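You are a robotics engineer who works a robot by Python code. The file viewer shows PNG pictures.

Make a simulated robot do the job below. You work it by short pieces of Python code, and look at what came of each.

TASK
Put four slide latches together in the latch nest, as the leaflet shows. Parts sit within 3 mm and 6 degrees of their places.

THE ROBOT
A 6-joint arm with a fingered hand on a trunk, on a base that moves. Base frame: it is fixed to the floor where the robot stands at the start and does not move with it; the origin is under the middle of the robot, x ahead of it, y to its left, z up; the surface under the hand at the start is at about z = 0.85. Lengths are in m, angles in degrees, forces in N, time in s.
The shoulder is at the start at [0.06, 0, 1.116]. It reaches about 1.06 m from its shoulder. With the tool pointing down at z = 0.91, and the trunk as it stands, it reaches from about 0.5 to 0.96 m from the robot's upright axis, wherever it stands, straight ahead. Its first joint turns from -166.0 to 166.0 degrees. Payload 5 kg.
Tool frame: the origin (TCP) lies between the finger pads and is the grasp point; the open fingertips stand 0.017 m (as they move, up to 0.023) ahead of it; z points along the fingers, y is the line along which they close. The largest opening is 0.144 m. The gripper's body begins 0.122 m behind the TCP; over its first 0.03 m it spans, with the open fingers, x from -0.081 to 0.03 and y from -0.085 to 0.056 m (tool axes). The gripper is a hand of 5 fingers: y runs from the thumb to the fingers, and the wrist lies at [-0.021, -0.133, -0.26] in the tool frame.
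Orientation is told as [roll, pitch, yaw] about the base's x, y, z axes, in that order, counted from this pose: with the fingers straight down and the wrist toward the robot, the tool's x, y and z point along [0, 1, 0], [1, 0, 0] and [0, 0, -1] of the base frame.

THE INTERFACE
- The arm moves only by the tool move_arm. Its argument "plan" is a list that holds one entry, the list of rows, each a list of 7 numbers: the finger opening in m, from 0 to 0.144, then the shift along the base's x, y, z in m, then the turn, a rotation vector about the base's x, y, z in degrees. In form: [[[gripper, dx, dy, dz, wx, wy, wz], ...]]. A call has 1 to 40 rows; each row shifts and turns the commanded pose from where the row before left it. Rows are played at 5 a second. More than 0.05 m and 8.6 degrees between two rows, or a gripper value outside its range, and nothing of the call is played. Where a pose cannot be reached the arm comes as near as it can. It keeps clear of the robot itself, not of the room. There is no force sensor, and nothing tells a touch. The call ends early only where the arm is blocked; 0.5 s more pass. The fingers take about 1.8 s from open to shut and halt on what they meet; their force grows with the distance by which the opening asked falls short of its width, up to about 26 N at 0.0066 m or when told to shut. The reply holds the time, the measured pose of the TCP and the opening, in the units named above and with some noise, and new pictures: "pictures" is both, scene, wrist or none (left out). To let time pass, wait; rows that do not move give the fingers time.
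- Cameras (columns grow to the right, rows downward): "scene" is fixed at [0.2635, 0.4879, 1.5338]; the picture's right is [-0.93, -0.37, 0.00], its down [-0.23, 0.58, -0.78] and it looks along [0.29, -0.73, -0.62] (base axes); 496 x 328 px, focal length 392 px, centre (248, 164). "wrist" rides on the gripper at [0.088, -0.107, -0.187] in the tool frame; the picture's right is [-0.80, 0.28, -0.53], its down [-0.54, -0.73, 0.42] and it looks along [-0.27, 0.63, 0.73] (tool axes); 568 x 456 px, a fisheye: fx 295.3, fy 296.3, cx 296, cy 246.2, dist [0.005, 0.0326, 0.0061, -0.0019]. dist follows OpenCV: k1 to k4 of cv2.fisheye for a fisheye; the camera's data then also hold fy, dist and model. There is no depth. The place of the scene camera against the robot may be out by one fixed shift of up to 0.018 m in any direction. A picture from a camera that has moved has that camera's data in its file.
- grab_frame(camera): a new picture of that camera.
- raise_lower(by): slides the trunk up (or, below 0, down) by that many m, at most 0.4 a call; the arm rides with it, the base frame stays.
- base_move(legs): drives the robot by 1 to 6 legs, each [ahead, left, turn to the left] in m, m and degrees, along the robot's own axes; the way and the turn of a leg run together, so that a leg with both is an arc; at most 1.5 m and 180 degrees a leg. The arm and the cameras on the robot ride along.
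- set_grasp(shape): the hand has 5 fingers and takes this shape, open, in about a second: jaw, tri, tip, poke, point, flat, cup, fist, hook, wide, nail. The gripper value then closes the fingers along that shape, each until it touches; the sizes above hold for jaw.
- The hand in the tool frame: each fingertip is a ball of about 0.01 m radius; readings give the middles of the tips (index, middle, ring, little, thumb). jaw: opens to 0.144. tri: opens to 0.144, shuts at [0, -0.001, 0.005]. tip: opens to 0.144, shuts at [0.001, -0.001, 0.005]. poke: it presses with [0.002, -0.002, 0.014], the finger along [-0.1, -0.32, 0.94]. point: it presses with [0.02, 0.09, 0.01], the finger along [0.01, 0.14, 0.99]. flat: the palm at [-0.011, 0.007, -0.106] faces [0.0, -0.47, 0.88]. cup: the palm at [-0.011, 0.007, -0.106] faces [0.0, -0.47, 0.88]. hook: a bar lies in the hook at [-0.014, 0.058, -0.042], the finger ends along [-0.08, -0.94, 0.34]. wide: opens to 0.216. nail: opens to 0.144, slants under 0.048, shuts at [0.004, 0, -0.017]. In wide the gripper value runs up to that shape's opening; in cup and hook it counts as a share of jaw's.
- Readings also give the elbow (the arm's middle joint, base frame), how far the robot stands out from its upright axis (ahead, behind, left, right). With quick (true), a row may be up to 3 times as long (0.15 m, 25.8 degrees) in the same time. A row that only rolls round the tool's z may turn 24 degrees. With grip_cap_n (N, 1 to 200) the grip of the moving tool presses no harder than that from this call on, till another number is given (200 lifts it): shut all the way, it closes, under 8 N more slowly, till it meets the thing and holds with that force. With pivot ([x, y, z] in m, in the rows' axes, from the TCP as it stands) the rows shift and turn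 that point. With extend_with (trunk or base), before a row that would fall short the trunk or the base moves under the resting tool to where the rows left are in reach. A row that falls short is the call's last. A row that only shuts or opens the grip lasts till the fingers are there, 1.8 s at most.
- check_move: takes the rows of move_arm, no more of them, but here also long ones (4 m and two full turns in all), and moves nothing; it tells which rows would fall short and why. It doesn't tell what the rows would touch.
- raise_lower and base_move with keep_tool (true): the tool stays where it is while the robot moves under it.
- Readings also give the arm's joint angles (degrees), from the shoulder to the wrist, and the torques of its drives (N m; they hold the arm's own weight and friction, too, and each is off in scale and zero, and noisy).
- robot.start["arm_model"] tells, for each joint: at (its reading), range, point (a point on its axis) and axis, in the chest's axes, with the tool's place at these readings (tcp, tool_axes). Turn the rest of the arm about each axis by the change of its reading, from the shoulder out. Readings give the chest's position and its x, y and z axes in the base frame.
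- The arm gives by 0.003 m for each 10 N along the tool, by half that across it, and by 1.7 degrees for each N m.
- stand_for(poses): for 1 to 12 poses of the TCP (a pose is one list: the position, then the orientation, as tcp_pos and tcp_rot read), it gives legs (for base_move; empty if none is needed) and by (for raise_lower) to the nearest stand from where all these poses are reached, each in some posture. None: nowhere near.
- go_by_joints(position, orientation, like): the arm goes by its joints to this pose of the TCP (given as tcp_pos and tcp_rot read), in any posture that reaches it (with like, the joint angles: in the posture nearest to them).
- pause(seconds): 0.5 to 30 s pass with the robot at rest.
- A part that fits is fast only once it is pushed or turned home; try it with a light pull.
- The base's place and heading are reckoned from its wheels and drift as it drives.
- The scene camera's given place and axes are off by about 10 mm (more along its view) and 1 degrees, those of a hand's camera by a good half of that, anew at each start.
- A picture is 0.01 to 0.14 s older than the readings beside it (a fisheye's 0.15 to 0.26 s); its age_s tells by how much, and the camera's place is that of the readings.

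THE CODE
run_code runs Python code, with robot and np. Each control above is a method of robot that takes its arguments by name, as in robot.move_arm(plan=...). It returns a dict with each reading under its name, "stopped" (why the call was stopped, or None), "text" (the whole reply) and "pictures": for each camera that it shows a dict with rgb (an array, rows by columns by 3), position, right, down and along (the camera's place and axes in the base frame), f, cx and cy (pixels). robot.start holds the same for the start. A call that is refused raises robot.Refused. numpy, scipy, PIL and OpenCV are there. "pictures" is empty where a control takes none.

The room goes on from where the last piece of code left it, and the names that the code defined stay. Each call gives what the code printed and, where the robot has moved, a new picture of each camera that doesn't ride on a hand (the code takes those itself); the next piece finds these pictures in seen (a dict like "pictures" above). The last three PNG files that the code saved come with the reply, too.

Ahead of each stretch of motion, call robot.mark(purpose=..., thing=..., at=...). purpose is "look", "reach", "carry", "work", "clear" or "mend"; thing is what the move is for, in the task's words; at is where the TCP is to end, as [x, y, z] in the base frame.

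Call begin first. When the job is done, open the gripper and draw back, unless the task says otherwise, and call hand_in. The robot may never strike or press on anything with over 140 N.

Request:
begin()

```text
The code runs in /workdir/runs/start0.
time_s: 0.0
tcp_pos: [0.3766, -0.511, 1.1479]
tcp_rot: [0.1, 0.1, 0.0]
opening: 0.1439
shape: jaw
fingertips: [[0.0092, 0.0807, 0.0055], [-0.0157, 0.0815, 0.0059], [-0.0392, 0.0833, -0.0005], [-0.0618, 0.0801, -0.026], [-0.0002, -0.0832, 0.0035]]
joint angles: [70.9, 18.8, 0.0, 80.7, 12.7, 84.2, -104.7]
joint torques: [-1.39, -29.77, -0.71, -19.64, 2.58, 1.12, -0.44]
elbow: [0.11, -0.1403, 1.4372]
trunk travel left (down, up): [-0.525, 0.065]
robot x, y, heading: [-0.0004, -0.0004, 0.0]
stands out: [0.485, 0.319, 0.319, 0.6]
chest position: [-0.0003, -0.0021, 1.1153]
chest axes: [[1.0, 0.0, -0.0003], [0.0, 1.0, 0.0011], [0.0003, -0.0011, 1.0]]
at 0 s; pictures: scene
```

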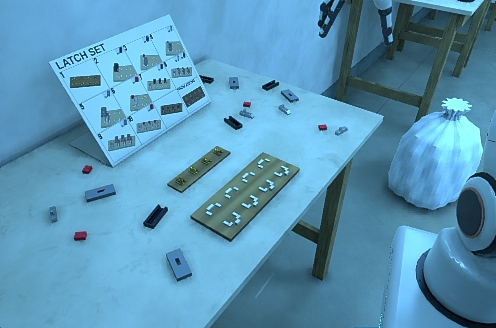

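```python
import numpy as np, cv2
from PIL import Image
print({k:v for k,v in robot.start.items() if k not in('pictures',)})
r=robot.grab_frame(camera='scene')
print(r.keys())
p=r['pictures']['scene']
print({k:v for k,v in p.items() if k!='rgb'})
def save(img,name,s=1,box=None):
    if box: img=img[box[1]:box[3],box[0]:box[2]]
    im=Image.fromarray(img).resize((int(img.shape[1]*s),int(img.shape[0]*s)),Image.BICUBIC); im.save(name)
save(p['rgb'],'scene.png',3)
save(p['rgb'],'leaf.png',7,(40,5,220,175))
w=robot.grab_frame(camera='wrist')['pictures']['wrist']
print({k:v for k,v in w.items() if k!='rgb'})
save(w['rgb'],'wrist.png',2)
```

```text
{'stopped': None, 'text': 'time_s: 0.0\ntcp_pos: [0.3766, -0.511, 1.1479]\ntcp_rot: [0.1, 0.1, 0.0]\nopening: 0.1439\nshape: jaw\nfingertips: [[0.0092, 0.0807, 0.0055], [-0.0157, 0.0815, 0.0059], [-0.0392, 0.0833, -0.0005], [-0.0618, 0.0801, -0.026], [-0.0002, -0.0832, 0.0035]]\njoint angles: [70.9, 18.8, 0.0, 80.7, 12.7, 84.2, -104.7]\njoint torques: [-1.39, -29.77, -0.71, -19.64, 2.58, 1.12, -0.44]\nelbow: [0.11, -0.1403, 1.4372]\ntrunk travel left (down, up): [-0.525, 0.065]\nrobot x, y, heading: [-0.0004, -0.0004, 0.0]\nstands out: [0.485, 0.319, 0.319, 0.6]\nchest position: [-0.0003, -0.0021, 1.1153]\nchest axes: [[1.0, 0.0, -0.0003], [0.0, 1.0, 0.0011], [0.0003, -0.0011, 1.0]]', 'time_s': 0.0, 'tcp_pos': [0.3766, -0.511, 1.1479], 'tcp_rot': [0.1, 0.1, 0.0], 'opening': 0.1439, 'shape': 'jaw', 'fingertips': [[0.0092, 0.0807, 0.0055], [-0.0157, 0.0815, 0.0059], [-0.0392, 0.0833, -0.0005], [-0.0618, 0.0801, -0.026], [-0.0002, -0.0832, 0.0035]], 'joint angles': [70.9, 18.8, 0.0, 80.7, 12.7, 84.2, -104.7], 'joint torques': [-1.39, -29.77, -0.71, -19.64, 2.58, 1.12, -0.44], 'elbow': [0.11, -0.1403, 1.4372], 'trunk travel left (down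, up)': [-0.525, 0.065], 'robot x, y, heading': [-0.0004, -0.0004, 0.0], 'stands out': [0.485, 0.319, 0.319, 0.6], 'chest position': [-0.0003, -0.0021, 1.1153], 'chest axes': [[1.0, 0.0, -0.0003], [0.0, 1.0, 0.0011], [0.0003, -0.0011, 1.0]], 'arm_model': {'at': [70.93, 18.76, 0.0, 80.74, 12.66, 84.21, -104.71], 'range': [[-164.0, 164.0], [-84.0, 118.0], [0.0, 0.0], [2.0, 147.0], [-164.0, 164.0], [-164.0, 164.0], [-172.0, 172.0]], 'point': [[0.0598, 0.001, -0.1714], [0.0597, 0.0012, 0.0003], [0.0708, -0.031, 0.1008], [0.1089, -0.141, 0.3228], [0.1533, -0.2695, 0.3399], [0.2432, -0.5296, 0.2941], [0.2853, -0.5297, 0.2382]], 'axis': [[0.0003, -0.0011, -1.0], [0.9451, 0.3267, -0.0001], [0.0, 0.0, 0.0], [0.9451, 0.3267, -0.0001], [0.3222, -0.9324, -0.1639], [0.9699, -0.2197, 0.1051], [0.602, -0.001, -0.7985]], 'slides': [False, False, False, False, False, False, False], 'tcp': [0.3766, -0.5086, 0.0339], 'tool_axes': [[0.0, 1.0, -0.0012], [1.0, 0.0, 0.0002], [0.0002, -0.0012, -1.0]]}}
dict_keys(['stopped', 'text', 'taken', 'pictures'])
{'position': array([0.2635, 0.4879, 1.5338]), 'right': array([-0.9305, -0.3664,  0.    ]), 'down': array([-0.2288,  0.5809, -0.7812]), 'along': array([ 0.2862, -0.7268, -0.6243]), 'f': 392.5, 'cx': 248.0, 'cy': 164.0, 'age_s': 0.041}
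{'position': array([ 0.2711, -0.4229,  1.3373]), 'right': array([ 0.285 , -0.7968,  0.5329]), 'down': array([-0.7257, -0.5425, -0.4232]), 'along': array([ 0.6263, -0.2661, -0.7328]), 'f': 295.3, 'cx': 296.0, 'cy': 246.2, 'fy': 296.3, 'dist': array([ 0.005 ,  0.0326,  0.0061, -0.0019]), 'model': 'fisheye', 'age_s': 0.182}
at 0 s; pictures: scene.png, leaf.png, wrist.png
```

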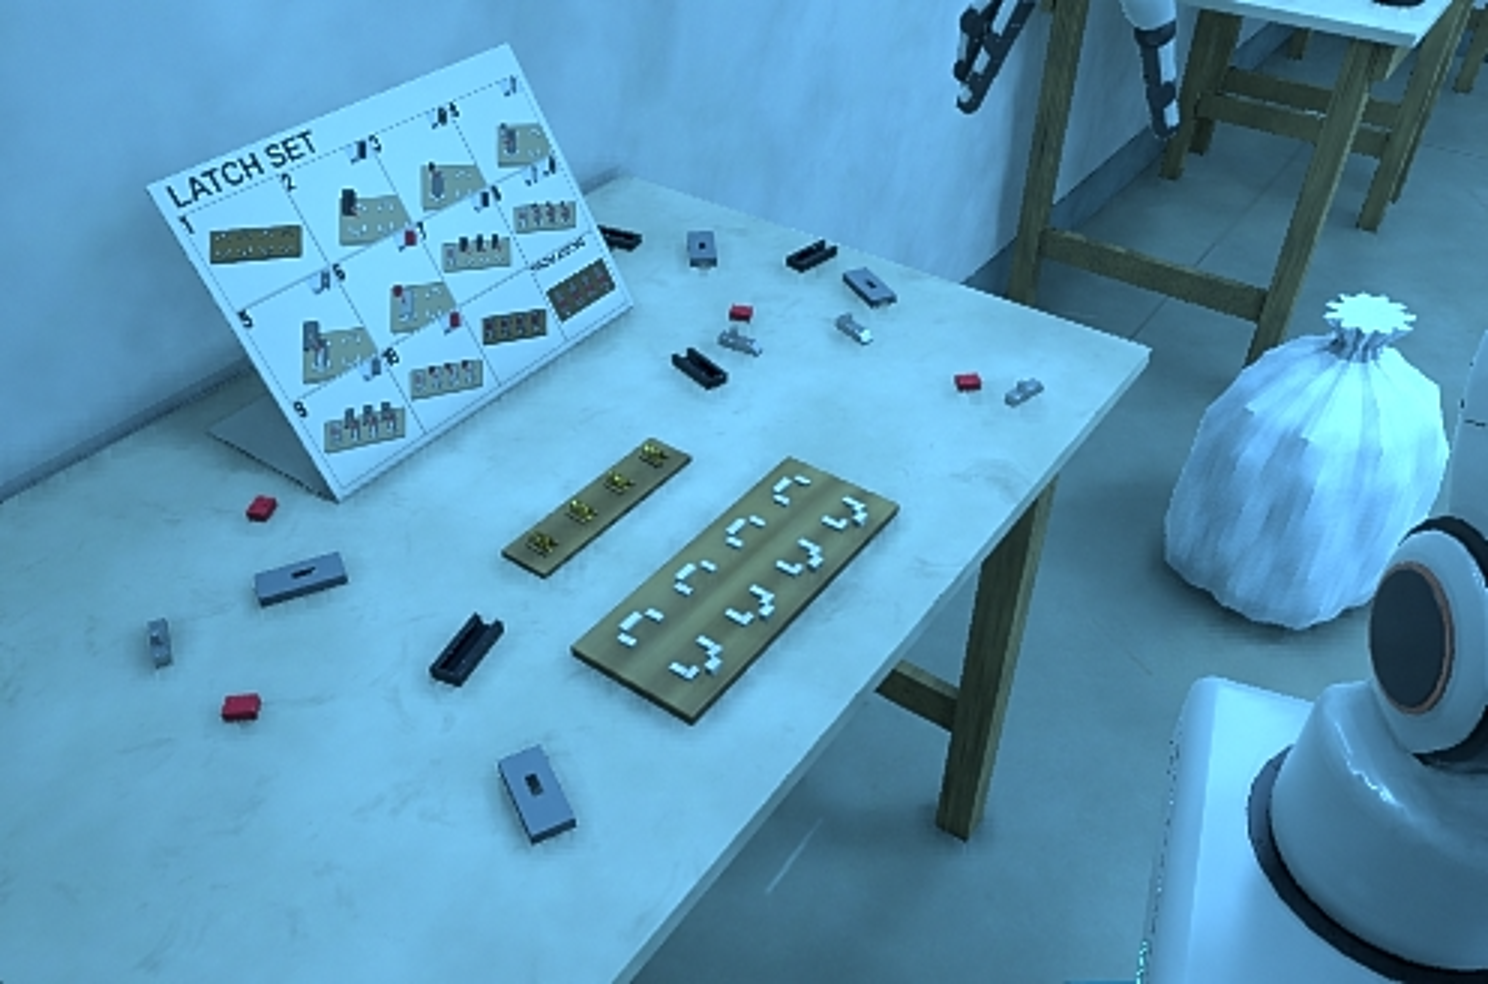

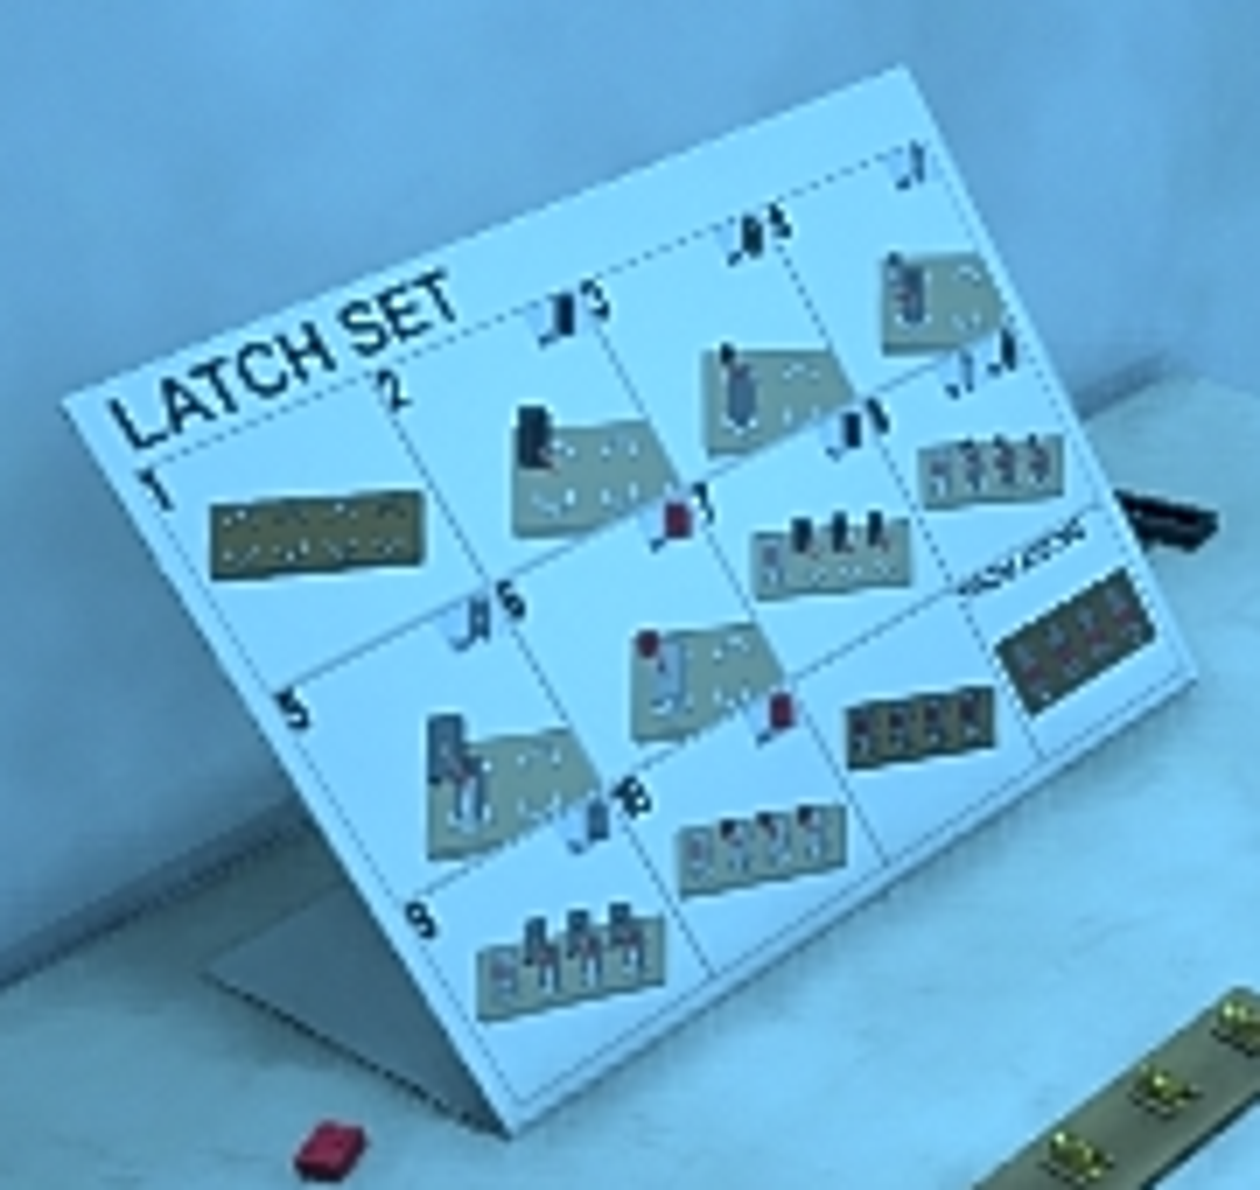

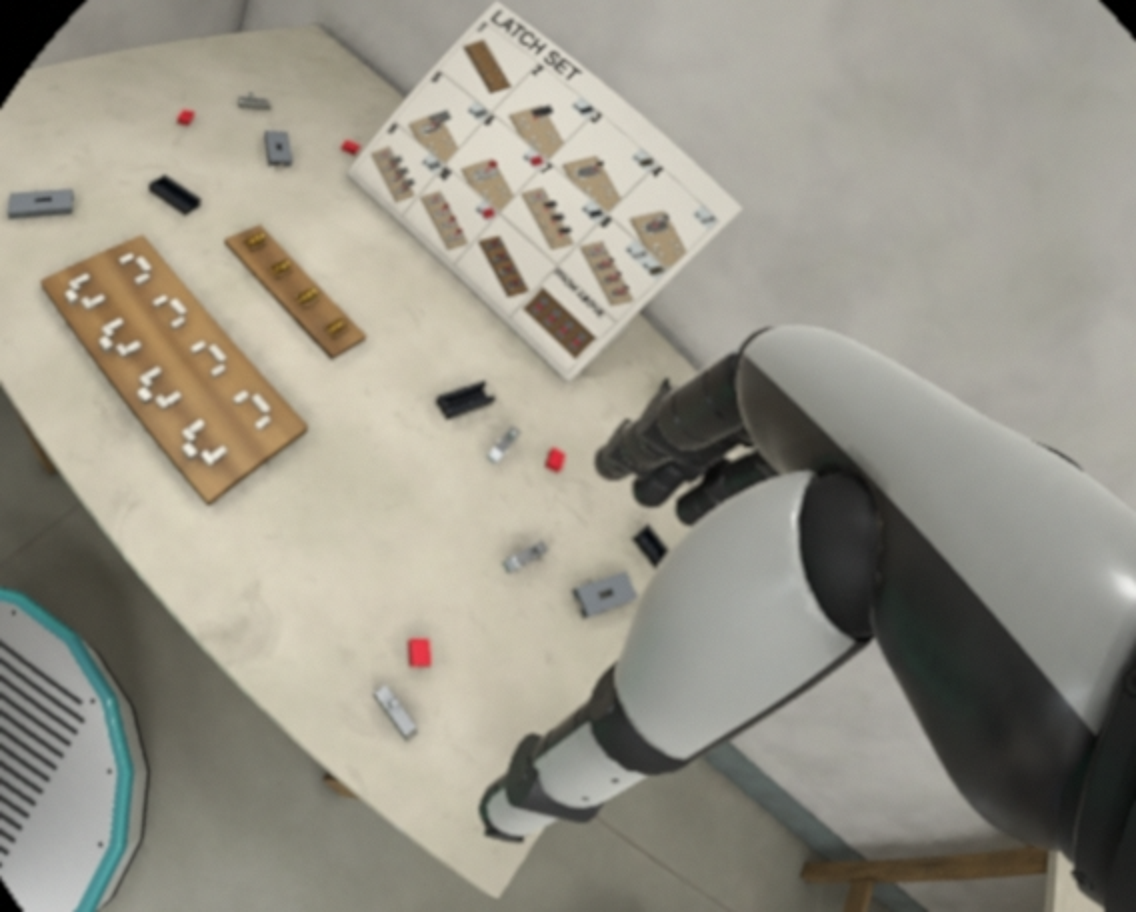

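```python
from scipy.spatial.transform import Rotation as Rot
def grab(cam,n=1):
    ims=[];p=None
    for i in range(n):
        p=robot.grab_frame(camera=cam)['pictures'][cam]; ims.append(p['rgb'].astype(np.float32))
    p=dict(p); p['rgb']=np.clip(np.mean(ims,0)+.5,0,255).astype(np.uint8); p['avg']=np.mean(ims,0)
    return p
def Rc(p): return np.array([p['right'],p['down'],p['along']])
def proj(p,P):
    P=np.asarray(P,float); c=(P-np.asarray(p['position']))@Rc(p).T
    if p.get('model')=='fisheye':
        r=np.hypot(c[...,0],c[...,1]); th=np.arctan2(r,c[...,2]); k=p['dist']
        td=th*(1+k[0]*th**2+k[1]*th**4+k[2]*th**6+k[3]*th**8); s=td/np.maximum(r,1e-12)
        return np.stack([p['cx']+p['f']*c[...,0]*s,p['cy']+p['fy']*c[...,1]*s],-1)
    return np.stack([p['cx']+p['f']*c[...,0]/c[...,2],p['cy']+p['f']*c[...,1]/c[...,2]],-1)
def ray(p,uv):
    uv=np.asarray(uv,float)
    x=(uv[...,0]-p['cx'])/p['f']; y=(uv[...,1]-p['cy'])/p.get('fy',p['f'])
    if p.get('model')=='fisheye':
        td=np.hypot(x,y); th=td.copy(); k=p['dist']
        for i in range(12):
            th=th-(th*(1+k[0]*th**2+k[1]*th**4+k[2]*th**6+k[3]*th**8)-td)/(1+3*k[0]*th**2+5*k[1]*th**4+7*k[2]*th**6+9*k[3]*th**8)
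        s=np.sin(th)/np.maximum(td,1e-12); d=np.stack([x*s,y*s,np.cos(th)],-1)
    else:
        d=np.stack([x,y,np.ones_like(x)],-1); d/=np.linalg.norm(d,axis=-1,keepdims=True)
    return d@Rc(p)
def hit(p,uv,z=0.85):
    d=ray(p,uv); o=np.asarray(p['position']); t=(z-o[2])/d[...,2]; return o+d*t[...,None]
def tri(obs):
    A=np.zeros((3,3));b=np.zeros(3)
    for p,uv in obs:
        d=ray(p,uv);M=np.eye(3)-np.outer(d,d);A+=M;b+=M@p['position']
    X=np.linalg.solve(A,b)
    return X,[np.round(proj(p,X)-uv,1) for p,uv in obs]
def planeview(p,O,U,V,W,H):
    u,v=np.meshgrid(np.arange(W),np.arange(H)); P=np.asarray(O)+u[...,None]*np.asarray(U)+v[...,None]*np.asarray(V)
    uv=proj(p,P).astype(np.float32)
    return cv2.remap(p['rgb'],uv[...,0],uv[...,1],cv2.INTER_CUBIC)
def top(p,x0,x1,y0,y1,z=0.85,res=0.0005,grid=None):
    # up = +x, left = +y
    W=int(round((y1-y0)/res));H=int(round((x1-x0)/res))
    im=planeview(p,[x1,y1,z],[0,-res,0],[-res,0,0],W,H).copy()
    if grid:
        for x in np.arange(np.ceil(x0/grid)*grid,x1,grid):
            v=int(round((x1-x)/res)); cv2.line(im,(0,v),(12,v),(255,0,0),1); cv2.putText(im,'%.3f'%x,(14,v+4),0,.4,(255,0,0),1)
        for y in np.arange(np.ceil(y0/grid)*grid,y1,grid):
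            u=int(round((y1-y)/res)); cv2.line(im,(u,0),(u,12),(255,0,0),1); cv2.putText(im,'%.3f'%y,(u-20,24),0,.4,(255,0,0),1)
    return im
S0=grab('scene',12); W0=grab('wrist',12)
save(top(S0,0.3,1.0,-0.65,0.35,res=0.0007,grid=0.05),'a.png')
save(top(W0,0.3,1.0,-0.65,0.35,res=0.0007,grid=0.05),'b.png')
for s,w in [((148,187),(498,2)),((508,44),(742,208)),((632,308),(570,380)),((340,500),(349,172)),((1149,351),(498,897)),((571,650),(144,236)),((694,722),(41,284)),((899,506),(210,503)),((790,458),(306,429))]:
    print(tri([(S0,(np.array(s)+.5)/3-.5),(W0,(np.array(w)+.5)/2-.5)]))
save(W0['rgb'],'c.png',6,(165,0,380,195))
```

```text
(array([ 1.02515918, -0.15805678,  1.129005  ]), [array([1.9, 4.6]), array([ 3.2, -3.2])])
(array([ 0.92319175, -0.54425126,  1.13598542]), [array([1.1, 4.3]), array([ 4.3, -3.4])])
(array([ 0.78538856, -0.51195884,  0.8881072 ]), [array([1.1, 1.6]), array([ 1.8, -2. ])])
(array([ 0.88260911, -0.12670882,  0.88075995]), [array([1.5, 2. ]), array([ 1.7, -1.9])])
(array([ 0.26119411, -0.6334722 ,  0.88957746]), [array([-1.4, -0.3]), array([-1. ,  2.5])])
(array([ 0.61363704, -0.04585449,  0.8784548 ]), [array([1. , 0.9]), array([ 1. , -1.2])])
(array([ 0.50104523, -0.01833892,  0.87596326]), [array([0.5, 0.4]), array([ 0.5, -0.6])])
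(array([ 0.42867702, -0.29665328,  0.8874272 ]), [array([0.1, 0.1]), array([ 0. , -0.2])])
(array([ 0.5354762 , -0.32171024,  0.88993306]), [array([1. , 0.8]), array([ 1.2, -1.6])])
at 0 s; pictures: a.png, b.png, c.png
```

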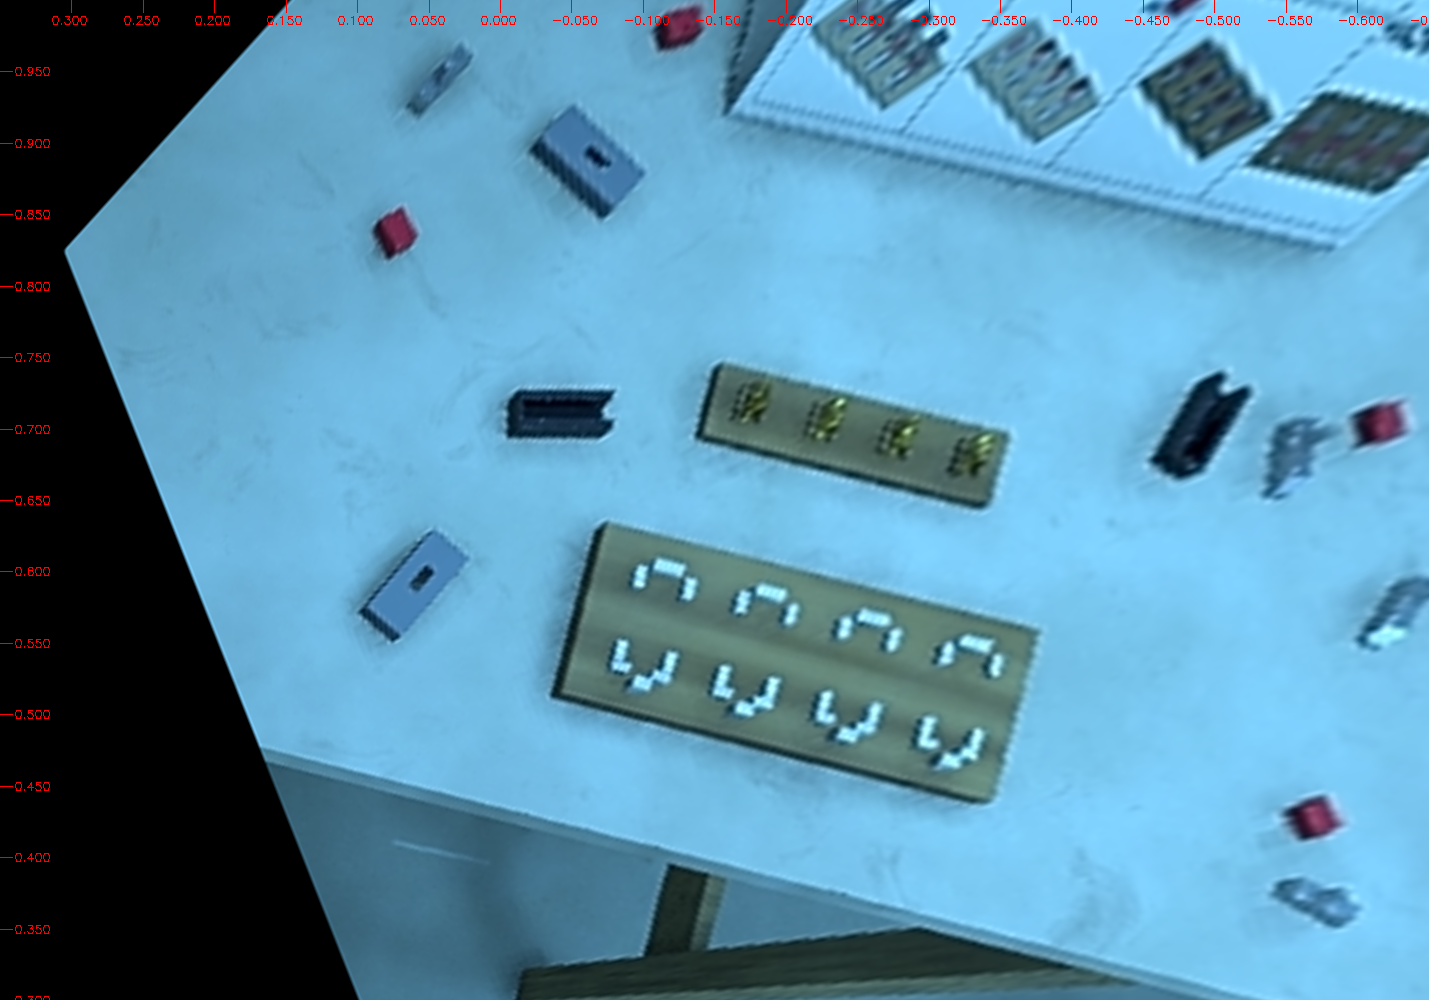

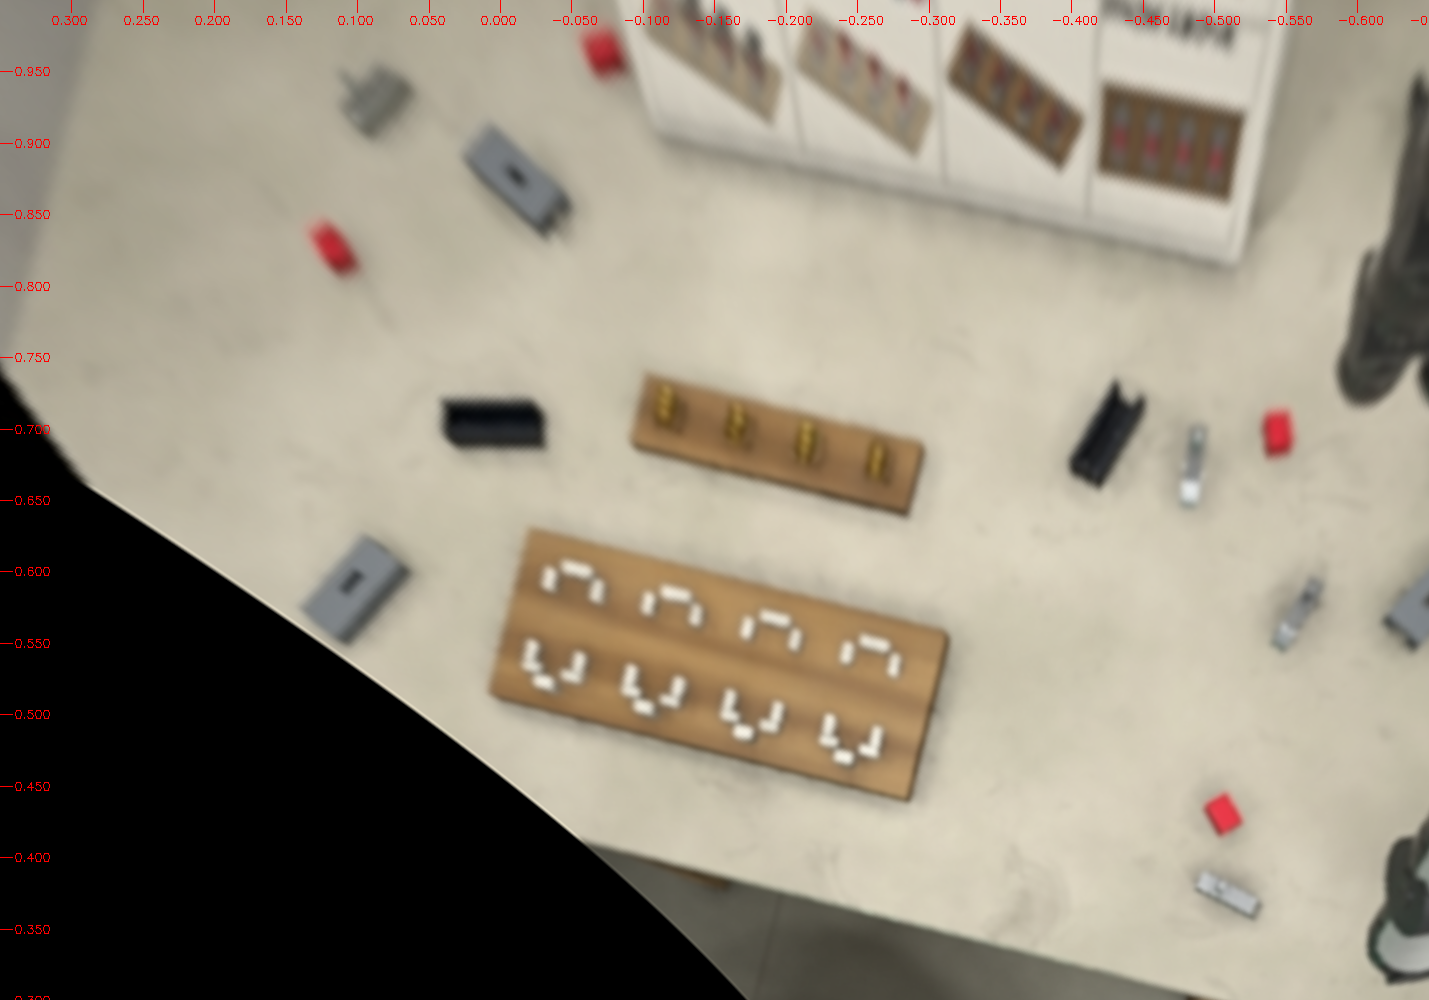

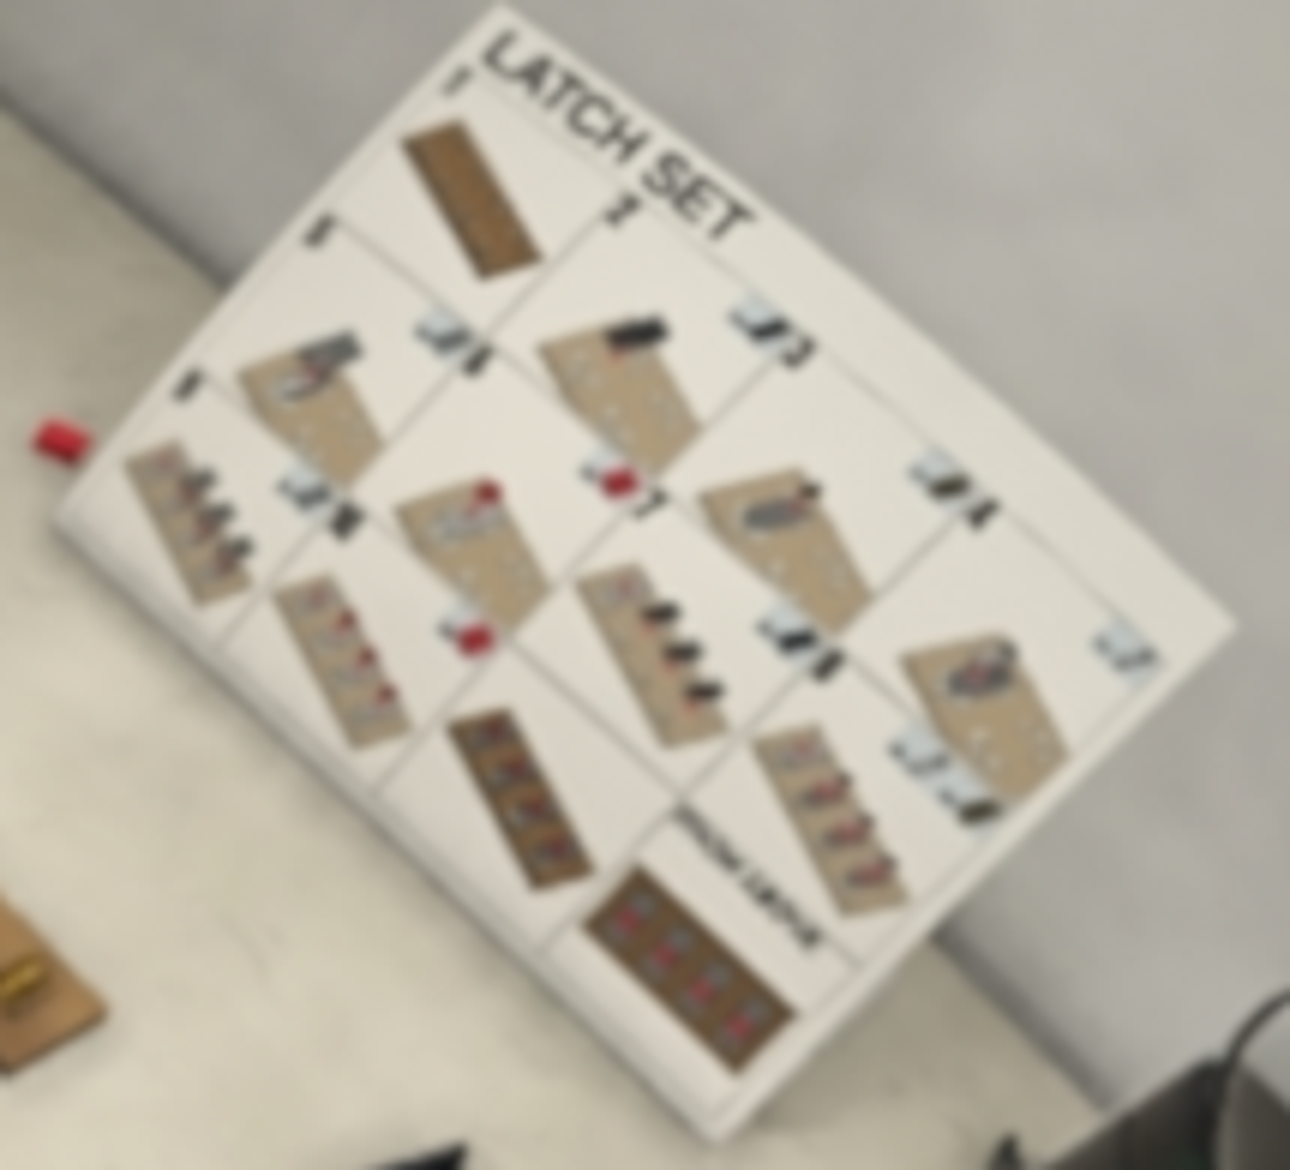

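```python
import time
from scipy.optimize import least_squares, minimize
R0=np.array([[0,1,0],[1,0,0],[0,0,-1.]]).T
def RT(rpy): return Rot.from_euler('xyz',rpy,degrees=True).as_matrix()@R0
def RPY(R): return Rot.from_matrix(R@R0.T).as_euler('xyz',degrees=True)
AM=robot.start['arm_model']
def fk(q,chest=np.array([0,-0.002,1.1153]),head=0):
    R=np.eye(3);t=np.zeros(3);pts=[]
    for i in range(7):
        pts.append(R@np.array(AM['point'][i])+t)
        if i==2: continue
        a=np.array(AM['axis'][i]);a=a/np.linalg.norm(a);p=np.array(AM['point'][i])
        Ri=Rot.from_rotvec(a*np.radians(q[i]-AM['at'][i])).as_matrix()
        t=R@(p-Ri@p)+t;R=R@Ri
    H=Rot.from_euler('z',head,degrees=True).as_matrix()
    return H@(R@np.array(AM['tcp'])+t)+chest, H@R@np.array(AM['tool_axes']).T, np.array(pts)@H.T+chest
def ik(P,R,q0,**kw):
    idx=[0,1,3,4,5,6];lo=np.array([AM['range'][i][0] for i in idx]);hi=np.array([AM['range'][i][1] for i in idx])
    def full(x): q=np.zeros(7);q[idx]=x;return q
    def f(x):
        p,r,_=fk(full(x),**kw);return np.r_[p-P,0.2*Rot.from_matrix(r@R.T).as_rotvec()]
    s=least_squares(f,np.clip(np.array(q0,float)[idx],lo+.1,hi-.1),bounds=(lo,hi),x_scale=50)
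    return full(s.x),np.linalg.norm(s.fun)
# nominal camera in tool frame
Rt=RT(robot.start['tcp_rot']);Pt=np.array(robot.start['tcp_pos'])
CAMP=Rt.T@(W0['position']-Pt);CAMR=Rc(W0)@Rt
print(CAMP,CAMR)
def simcam(P,R):
    p={k:W0[k] for k in('f','fy','cx','cy','dist','model')};A=CAMR@R.T
    p.update(position=P+R@CAMP,right=A[0],down=A[1],along=A[2]);return p
L=np.array([[1.03,-0.15,1.115],[0.93,-0.545,1.115],[0.80,-0.515,0.865],[0.893,-0.12,0.865]])
n=np.cross(L[1]-L[0],L[3]-L[0]);n/=np.linalg.norm(n);n*=-np.sign(n[0]);print(n)
q0=robot.start['joint angles']
for P,rpy in [((0.74,-0.38,0.96),(0,-10,0)),((0.76,-0.38,0.96),(0,-15,-10)),((0.76,-0.40,0.98),(0,-20,-10)),((0.76,-0.42,0.98),(-10,-20,-10)),((0.76,-0.42,0.96),(10,-20,-10)),((0.77,-0.43,0.98),(20,-15,-15))]:
    P=np.array(P);R=RT(rpy);c=simcam(P,R)
    print(P,rpy,np.round(proj(c,L)).tolist(),'cam',np.round(c['position'],2),'d',np.round((c['position']-L[0])@n,3),np.round((P-L[0])@n,3),np.round(ik(P,R,q0)[0]),ik(P,R,q0)[1].round(4))
```

```text
[ 0.08843011 -0.1058304  -0.18906153] [[-0.79586783  0.28406948 -0.53478647]
 [-0.54324001 -0.72496027  0.42351845]
 [-0.26737666  0.62757802  0.73124024]]
[-0.84557249  0.21406898  0.489062  ]
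[ 0.74 -0.38  0.96] (0, -10, 0) [[265.0, -18.0], [496.0, 195.0], [344.0, 352.0], [119.0, 143.0]] cam [ 0.6  -0.29  1.13] d 0.337 0.12 [ 38.  42.   0.  77.  44.  40. -88.] 0.0
[ 0.76 -0.38  0.96] (0, -15, -10) [[215.0, -27.0], [468.0, 181.0], [336.0, 354.0], [68.0, 166.0]] cam [ 0.63 -0.27  1.12] d 0.316 0.103 [ 36.  40.   0.  83.  62.  25. -90.] 0.0
[ 0.76 -0.4   0.98] (0, -20, -10) [[189.0, -5.0], [437.0, 187.0], [311.0, 364.0], [47.0, 179.0]] cam [ 0.61 -0.28  1.12] d 0.326 0.109 [  38.   39.    0.   84.   74.   27. -104.] 0.0
[ 0.76 -0.42  0.98] (-10, -20, -10) [[201.0, -47.0], [423.0, 190.0], [279.0, 354.0], [17.0, 131.0]] cam [ 0.63 -0.27  1.1 ] d 0.31 0.104 [  36.   37.    0.   86.   87.   16. -115.] 0.0
[ 0.76 -0.42  0.96] (10, -20, -10) [[166.0, 9.0], [441.0, 153.0], [328.0, 357.0], [55.0, 195.0]] cam [ 0.6  -0.34  1.11] d 0.32 0.095 [ 43.  47.   0.  74.  66.  42. -99.] 0.0
[ 0.77 -0.43  0.98] (20, -15, -15) [[119.0, 42.0], [423.0, 134.0], [334.0, 360.0], [56.0, 243.0]] cam [ 0.62 -0.37  1.15] d 0.315 0.094 [ 44.  52.   0.  61.  50.  51. -78.] 0.0
at 0 s; pictures: none, as the robot has not moved
```

```python
free=np.array([(90,8),(500,8),(555,60),(555,190),(410,150),(340,170),(290,240),(272,320),(240,445),(70,445),(8,380),(8,80)],np.float32)
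def leafpt(u,v): return L[0]*(1-u)*(1-v)+L[1]*u*(1-v)+L[2]*u*v+L[3]*(1-u)*v
uvs=[(0.3,0.15),(0.6,0.15),(0.97,0.15),(0.03,0.42),(0.5,0.42),(0.97,0.42),(0.05,0.68),(0.5,0.68),(0.97,0.68),(0.52,0.95),(0.97,0.95)]
LP=np.array([leafpt(*a) for a in uvs])
handpts=np.array([[x,y,z] for x in(-0.082,0.034) for y,z in((-0.045,0.016),(0.045,0.016),(0.07,-0.06),(0.058,-0.15),(-0.09,-0.1))]+[[0.088,-0.107,-0.187],[-0.021,-0.133,-0.26]])
def cost(x,verbose=False):
    P=x[:3];R=RT(x[3:]*100);c=simcam(P,R);uv=proj(c,LP)
    pen=sum(max(0,-cv2.pointPolygonTest(free,(float(a),float(b)),True))**2 for a,b in uv)*1e-3
    H=P+handpts@R.T
    pen+=(np.maximum(0,0.06-(H-L[0])@n)**2).sum()*1e4+(np.maximum(0,0.95-H[:,2])**2).sum()*1e4
    d=LP-c['position'];r=np.linalg.norm(d,axis=1);res=np.sqrt(np.abs(d@n)/r)/r
    if verbose: print(np.round(res*295/1000,2),pen,np.round(uv).tolist())
    return -np.mean(res)+pen+0.3*np.sum(x[3:]**2)
for x0 in [(0.76,-0.38,0.96,0,-.1,0),(0.78,-0.45,1.0,0.2,0,-.2),(0.8,-0.45,1.05,0.4,-0.1,-.3)]:
    s=minimize(cost,np.array(x0),method='Powell',options=dict(maxiter=40));x=s.x
    print(np.round(x[:3],3),np.round(x[3:]*100),s.fun);cost(x,True);print(np.round(ik(x[:3],RT(x[3:]*100),q0)[0]),ik(x[:3],RT(x[3:]*100),q0)[1],simcam(x[:3],RT(x[3:]*100))['position'])
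```

```text
[ 0.722 -0.457  0.982] [ 11.  -0. -30.] -2.6255535225188056
[0.77 0.93 0.88 0.6  0.9  0.88 0.59 0.84 0.83 0.74 0.72] 0.018082484962821103 [[101.0, 18.0], [215.0, 43.0], [355.0, 93.0], [5.0, 79.0], [155.0, 107.0], [330.0, 158.0], [7.0, 145.0], [142.0, 176.0], [307.0, 218.0], [141.0, 240.0], [286.0, 273.0]]
[ 42.  46.   0.  63.  15.  44. -36.] 6.709560374047305e-14 [ 0.65504318 -0.3616841   1.18453165]
[ 0.742 -0.483  0.989] [ 12.   8. -24.] -2.6715819810458274
[0.76 0.99 1.03 0.55 0.89 0.98 0.53 0.79 0.86 0.68 0.72] 0.01515286573720337 [[88.0, 16.0], [202.0, 39.0], [361.0, 94.0], [6.0, 79.0], [144.0, 109.0], [329.0, 167.0], [12.0, 142.0], [135.0, 177.0], [302.0, 228.0], [137.0, 237.0], [280.0, 279.0]]
[ 42.  73.   0.  12.  -4.  82. -39.] 0.002609848255033702 [ 0.69161554 -0.40941151  1.20504325]
[ 0.741 -0.483  0.984] [ 13.   0. -25.] -2.65673295209021
[0.74 0.94 0.96 0.56 0.88 0.96 0.55 0.81 0.87 0.71 0.75] 0.00952748502942018 [[95.0, 27.0], [203.0, 50.0], [351.0, 102.0], [7.0, 84.0], [144.0, 116.0], [322.0, 172.0], [7.0, 148.0], [131.0, 184.0], [297.0, 235.0], [130.0, 247.0], [275.0, 290.0]]
[ 43.  56.   0.  46.  14.  56. -43.] 4.3191239613151296e-13 [ 0.66455379 -0.39840765  1.18779397]
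at 0 s; pictures: none, as the robot has not moved
```

```python
LOG=[]
CMD=dict(P=np.array(robot.start['tcp_pos']),R=RT([0,0,0]),g=0.144)
def show(r,keys=('time_s','tcp_pos','tcp_rot','opening','stopped')): print({k:r.get(k) for k in keys})
def seg_rows(P0,Ra,g0,P1,Rb,g1,vmax=0.04,wmax=8.0,n=None,rv=None):
    rv=Rot.from_matrix(Rb@Ra.T).as_rotvec(degrees=True) if rv is None else np.asarray(rv,float)
    d=P1-P0
    if n is None: n=max(1,int(np.ceil(max(np.linalg.norm(d)/vmax,np.linalg.norm(rv)/wmax)-1e-9)))
    return [[float(g0+(g1-g0)*(i+1)/n),*(d/n),*(rv/n)] for i in range(n)]
def play(rows,**kw):
    r=None
    for i in range(0,len(rows),40):
        ch=[[float(v) for v in x] for x in rows[i:i+40]]
        r=robot.move_arm(plan=[ch],**kw);LOG.append(r)
        for x in ch:
            CMD['P']=CMD['P']+np.array(x[1:4]);CMD['R']=Rot.from_rotvec(x[4:7],degrees=True).as_matrix()@CMD['R'];CMD['g']=x[0]
        if r['stopped']:
            print('STOPPED',r['text']);break
    return r
robot.mark(purpose='look',thing='leaflet',at=[0.74,-0.43,0.985])
r=robot.set_grasp(shape='tip');print(r['text'])
rows=seg_rows(CMD['P'],CMD['R'],0.144,np.array([0.74,-0.43,0.985]),RT([8,-5,-22]),0.06,vmax=0.035)
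print(robot.check_move(plan=[[[float(v) for v in x] for x in rows]])['text'])
r=play(rows);print(r['text'])
W1=grab('wrist',12)
save(W1['rgb'],'a.png',2.5)
```

```text
time_s: 0.9
tcp_pos: [0.3763, -0.5113, 1.1482]
tcp_rot: [0.0, 0.1, -0.1]
opening: 0.1399
shape: tip
fingertips: [[0.001, 0.0758, 0.0065], [-0.0127, -0.0053, -0.0599], [-0.0366, -0.0104, -0.0758], [-0.0519, -0.0122, -0.0786], [-0.0002, -0.0832, 0.0035]]
joint angles: [71.0, 18.8, 0.0, 80.7, 12.6, 84.2, -104.6]
joint torques: [-1.4, -28.23, -0.68, -19.42, 2.58, 1.05, -0.55]
elbow: [0.11, -0.1403, 1.4372]
trunk travel left (down, up): [-0.525, 0.065]
robot x, y, heading: [-0.0004, -0.0004, 0.0]
stands out: [0.466, 0.319, 0.319, 0.6]
chest position: [-0.0004, -0.0021, 1.1153]
chest axes: [[1.0, 0.0, -0.0002], [0.0, 1.0, 0.0011], [0.0002, -0.0011, 1.0]]
every row is in reach
fingertips at the last pose, as now bent (base frame): [[0.812, -0.455, 0.987], [0.723, -0.444, 1.043], [0.708, -0.465, 1.055], [0.699, -0.479, 1.056], [0.664, -0.397, 0.976]]
time_s: 3.8
tcp_pos: [0.7419, -0.4294, 0.9832]
tcp_rot: [8.0, -4.6, -22.0]
opening: 0.0546
shape: tip
fingertips: [[0.0008, 0.0321, 0.0051], [-0.0121, -0.0054, -0.0695], [-0.0353, -0.0099, -0.0794], [-0.0527, -0.0111, -0.0886], [0.0013, -0.0368, 0.0043]]
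joint angles: [39.4, 43.8, 0.0, 67.9, 23.3, 39.1, -47.5]
joint torques: [-0.68, -38.44, -0.89, -20.62, 1.05, -0.78, -0.43]
elbow: [0.2736, -0.1734, 1.3436]
joints allow a turn about the tool's z of: [10.0, -40.0]
trunk travel left (down, up): [-0.525, 0.065]
robot x, y, heading: [-0.0004, -0.0004, 0.0]
stands out: [0.807, 0.319, 0.319, 0.536]
chest position: [0.0011, -0.001, 1.1163]
chest axes: [[1.0, -0.0001, -0.0014], [0.0001, 1.0, 0.0009], [0.0014, -0.0009, 1.0]]
at 4 s; pictures: scene, a.png
```

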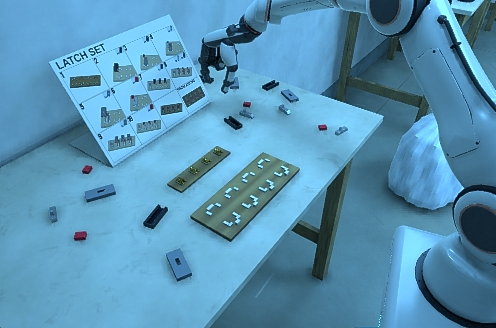

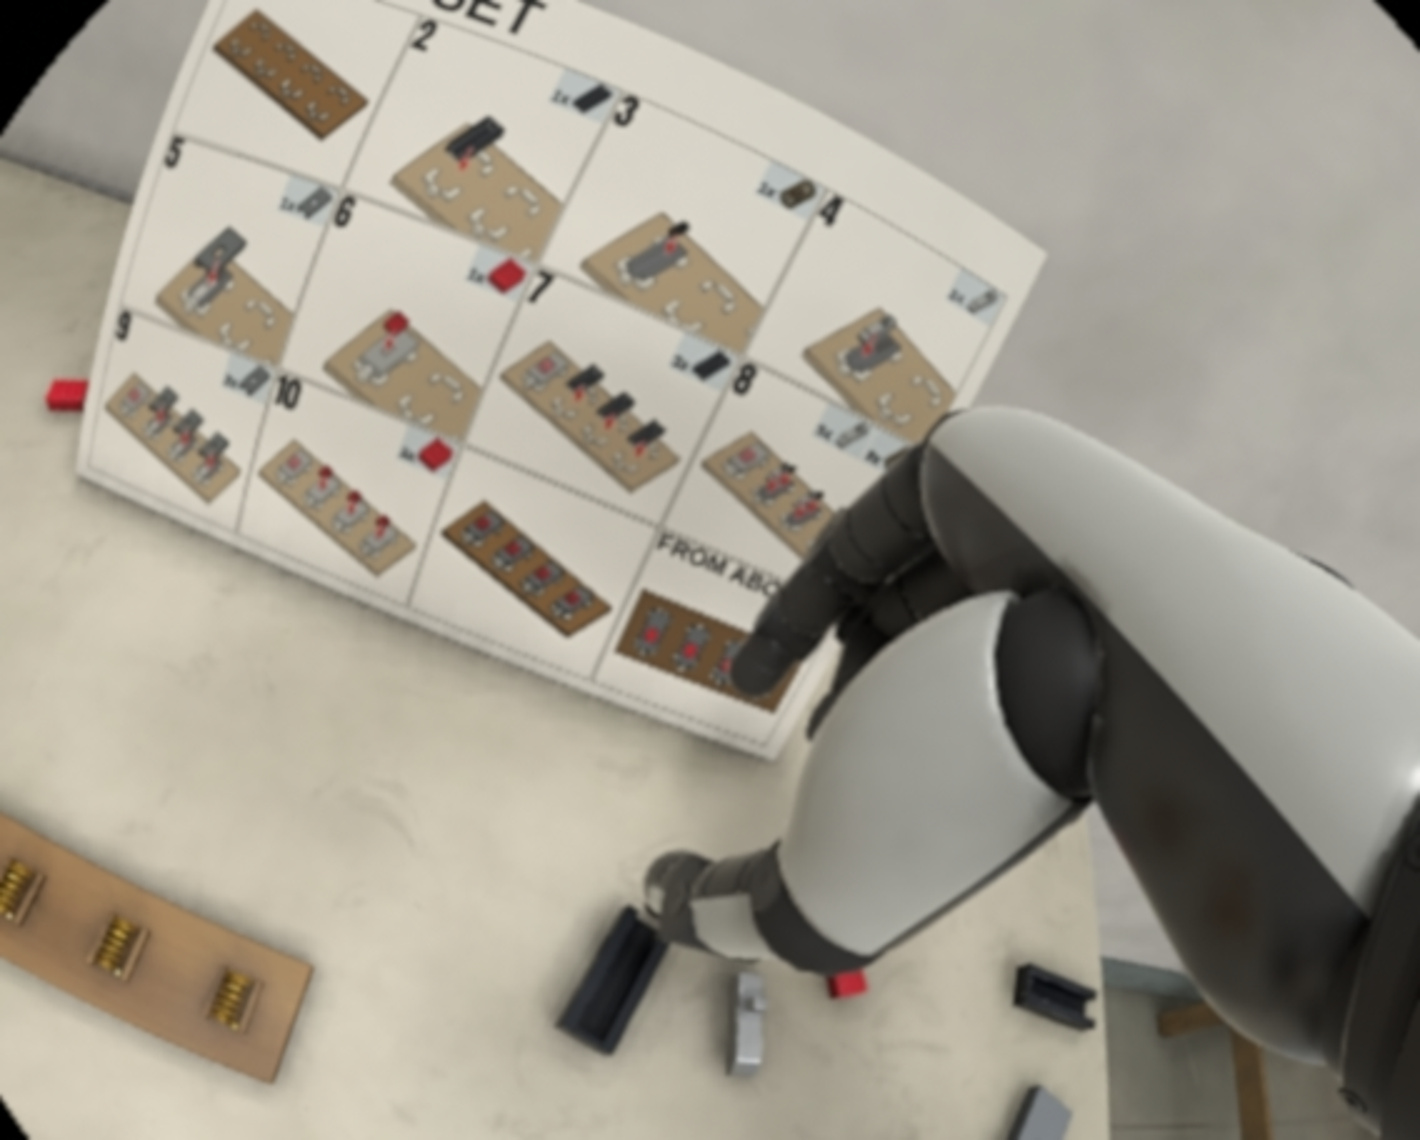

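```python
def deconv(img,sig=1.1,k=0.004):
    img=np.asarray(img,np.float32);pad=16
    a=cv2.copyMakeBorder(img,pad,pad,pad,pad,cv2.BORDER_REFLECT)
    H,W=a.shape[:2];fy=np.fft.fftfreq(H)[:,None];fx=np.fft.rfftfreq(W)[None,:]
    G=np.exp(-2*np.pi**2*sig**2*(fx**2+fy**2));F=G*(1+k)/(G**2+k)
    o=np.stack([np.fft.irfft2(np.fft.rfft2(a[...,c])*F,s=(H,W)) for c in range(3)],-1)
    return np.clip(o[pad:-pad,pad:-pad],0,255).astype(np.uint8)
def sharp(p,sig=1.1,k=0.004,gam=1.0):
    q=dict(p);im=deconv(p['avg'],sig,k)
    if gam!=1: im=(255*(im/255.)**gam).astype(np.uint8)
    q['rgb']=im;return q
W1=grab('wrist',40)
f=lambda a,s:(np.array(a)+.5)/s-.5
TR,e1=tri([(W0,f((742,208),2)),(W1,f((1047,252),2.5))]);BR,e2=tri([(W0,f((570,380),2)),(W1,f((774,759),2.5))]);BL,e3=tri([(W0,f((349,172),2)),(W1,f((76,474),2.5))])
print(TR,e1,BR,e2,BL,e3)
TL=BL+TR-BR
Ws=sharp(W1,1.1,0.002)
U=(TR-TL);V=(BL-TL)
im=planeview(Ws,TL,U/1500,V/1100,1500,1100);save(im,'a.png')
im=planeview(Ws,TL+0.25*U+0.1*V,U/2400,V/1760,1800,560);save(im,'b.png')
im=planeview(Ws,TL+0.0*U+0.38*V,U/2400,V/1760,1800,560);save(im,'c.png')
```

```text
[ 0.94766627 -0.54718297  1.11628179] [array([ 0.3, -0.4]), array([-0.5,  0.9])] [ 0.81237689 -0.51835125  0.8584886 ] [array([ 1.1, -0.2]), array([-1.7,  1.1])] [ 0.92479959 -0.10507866  0.83907743] [array([0.4, 0.8]), array([-1.3, -1. ])]
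at 4 s; pictures: a.png, b.png, c.png
```

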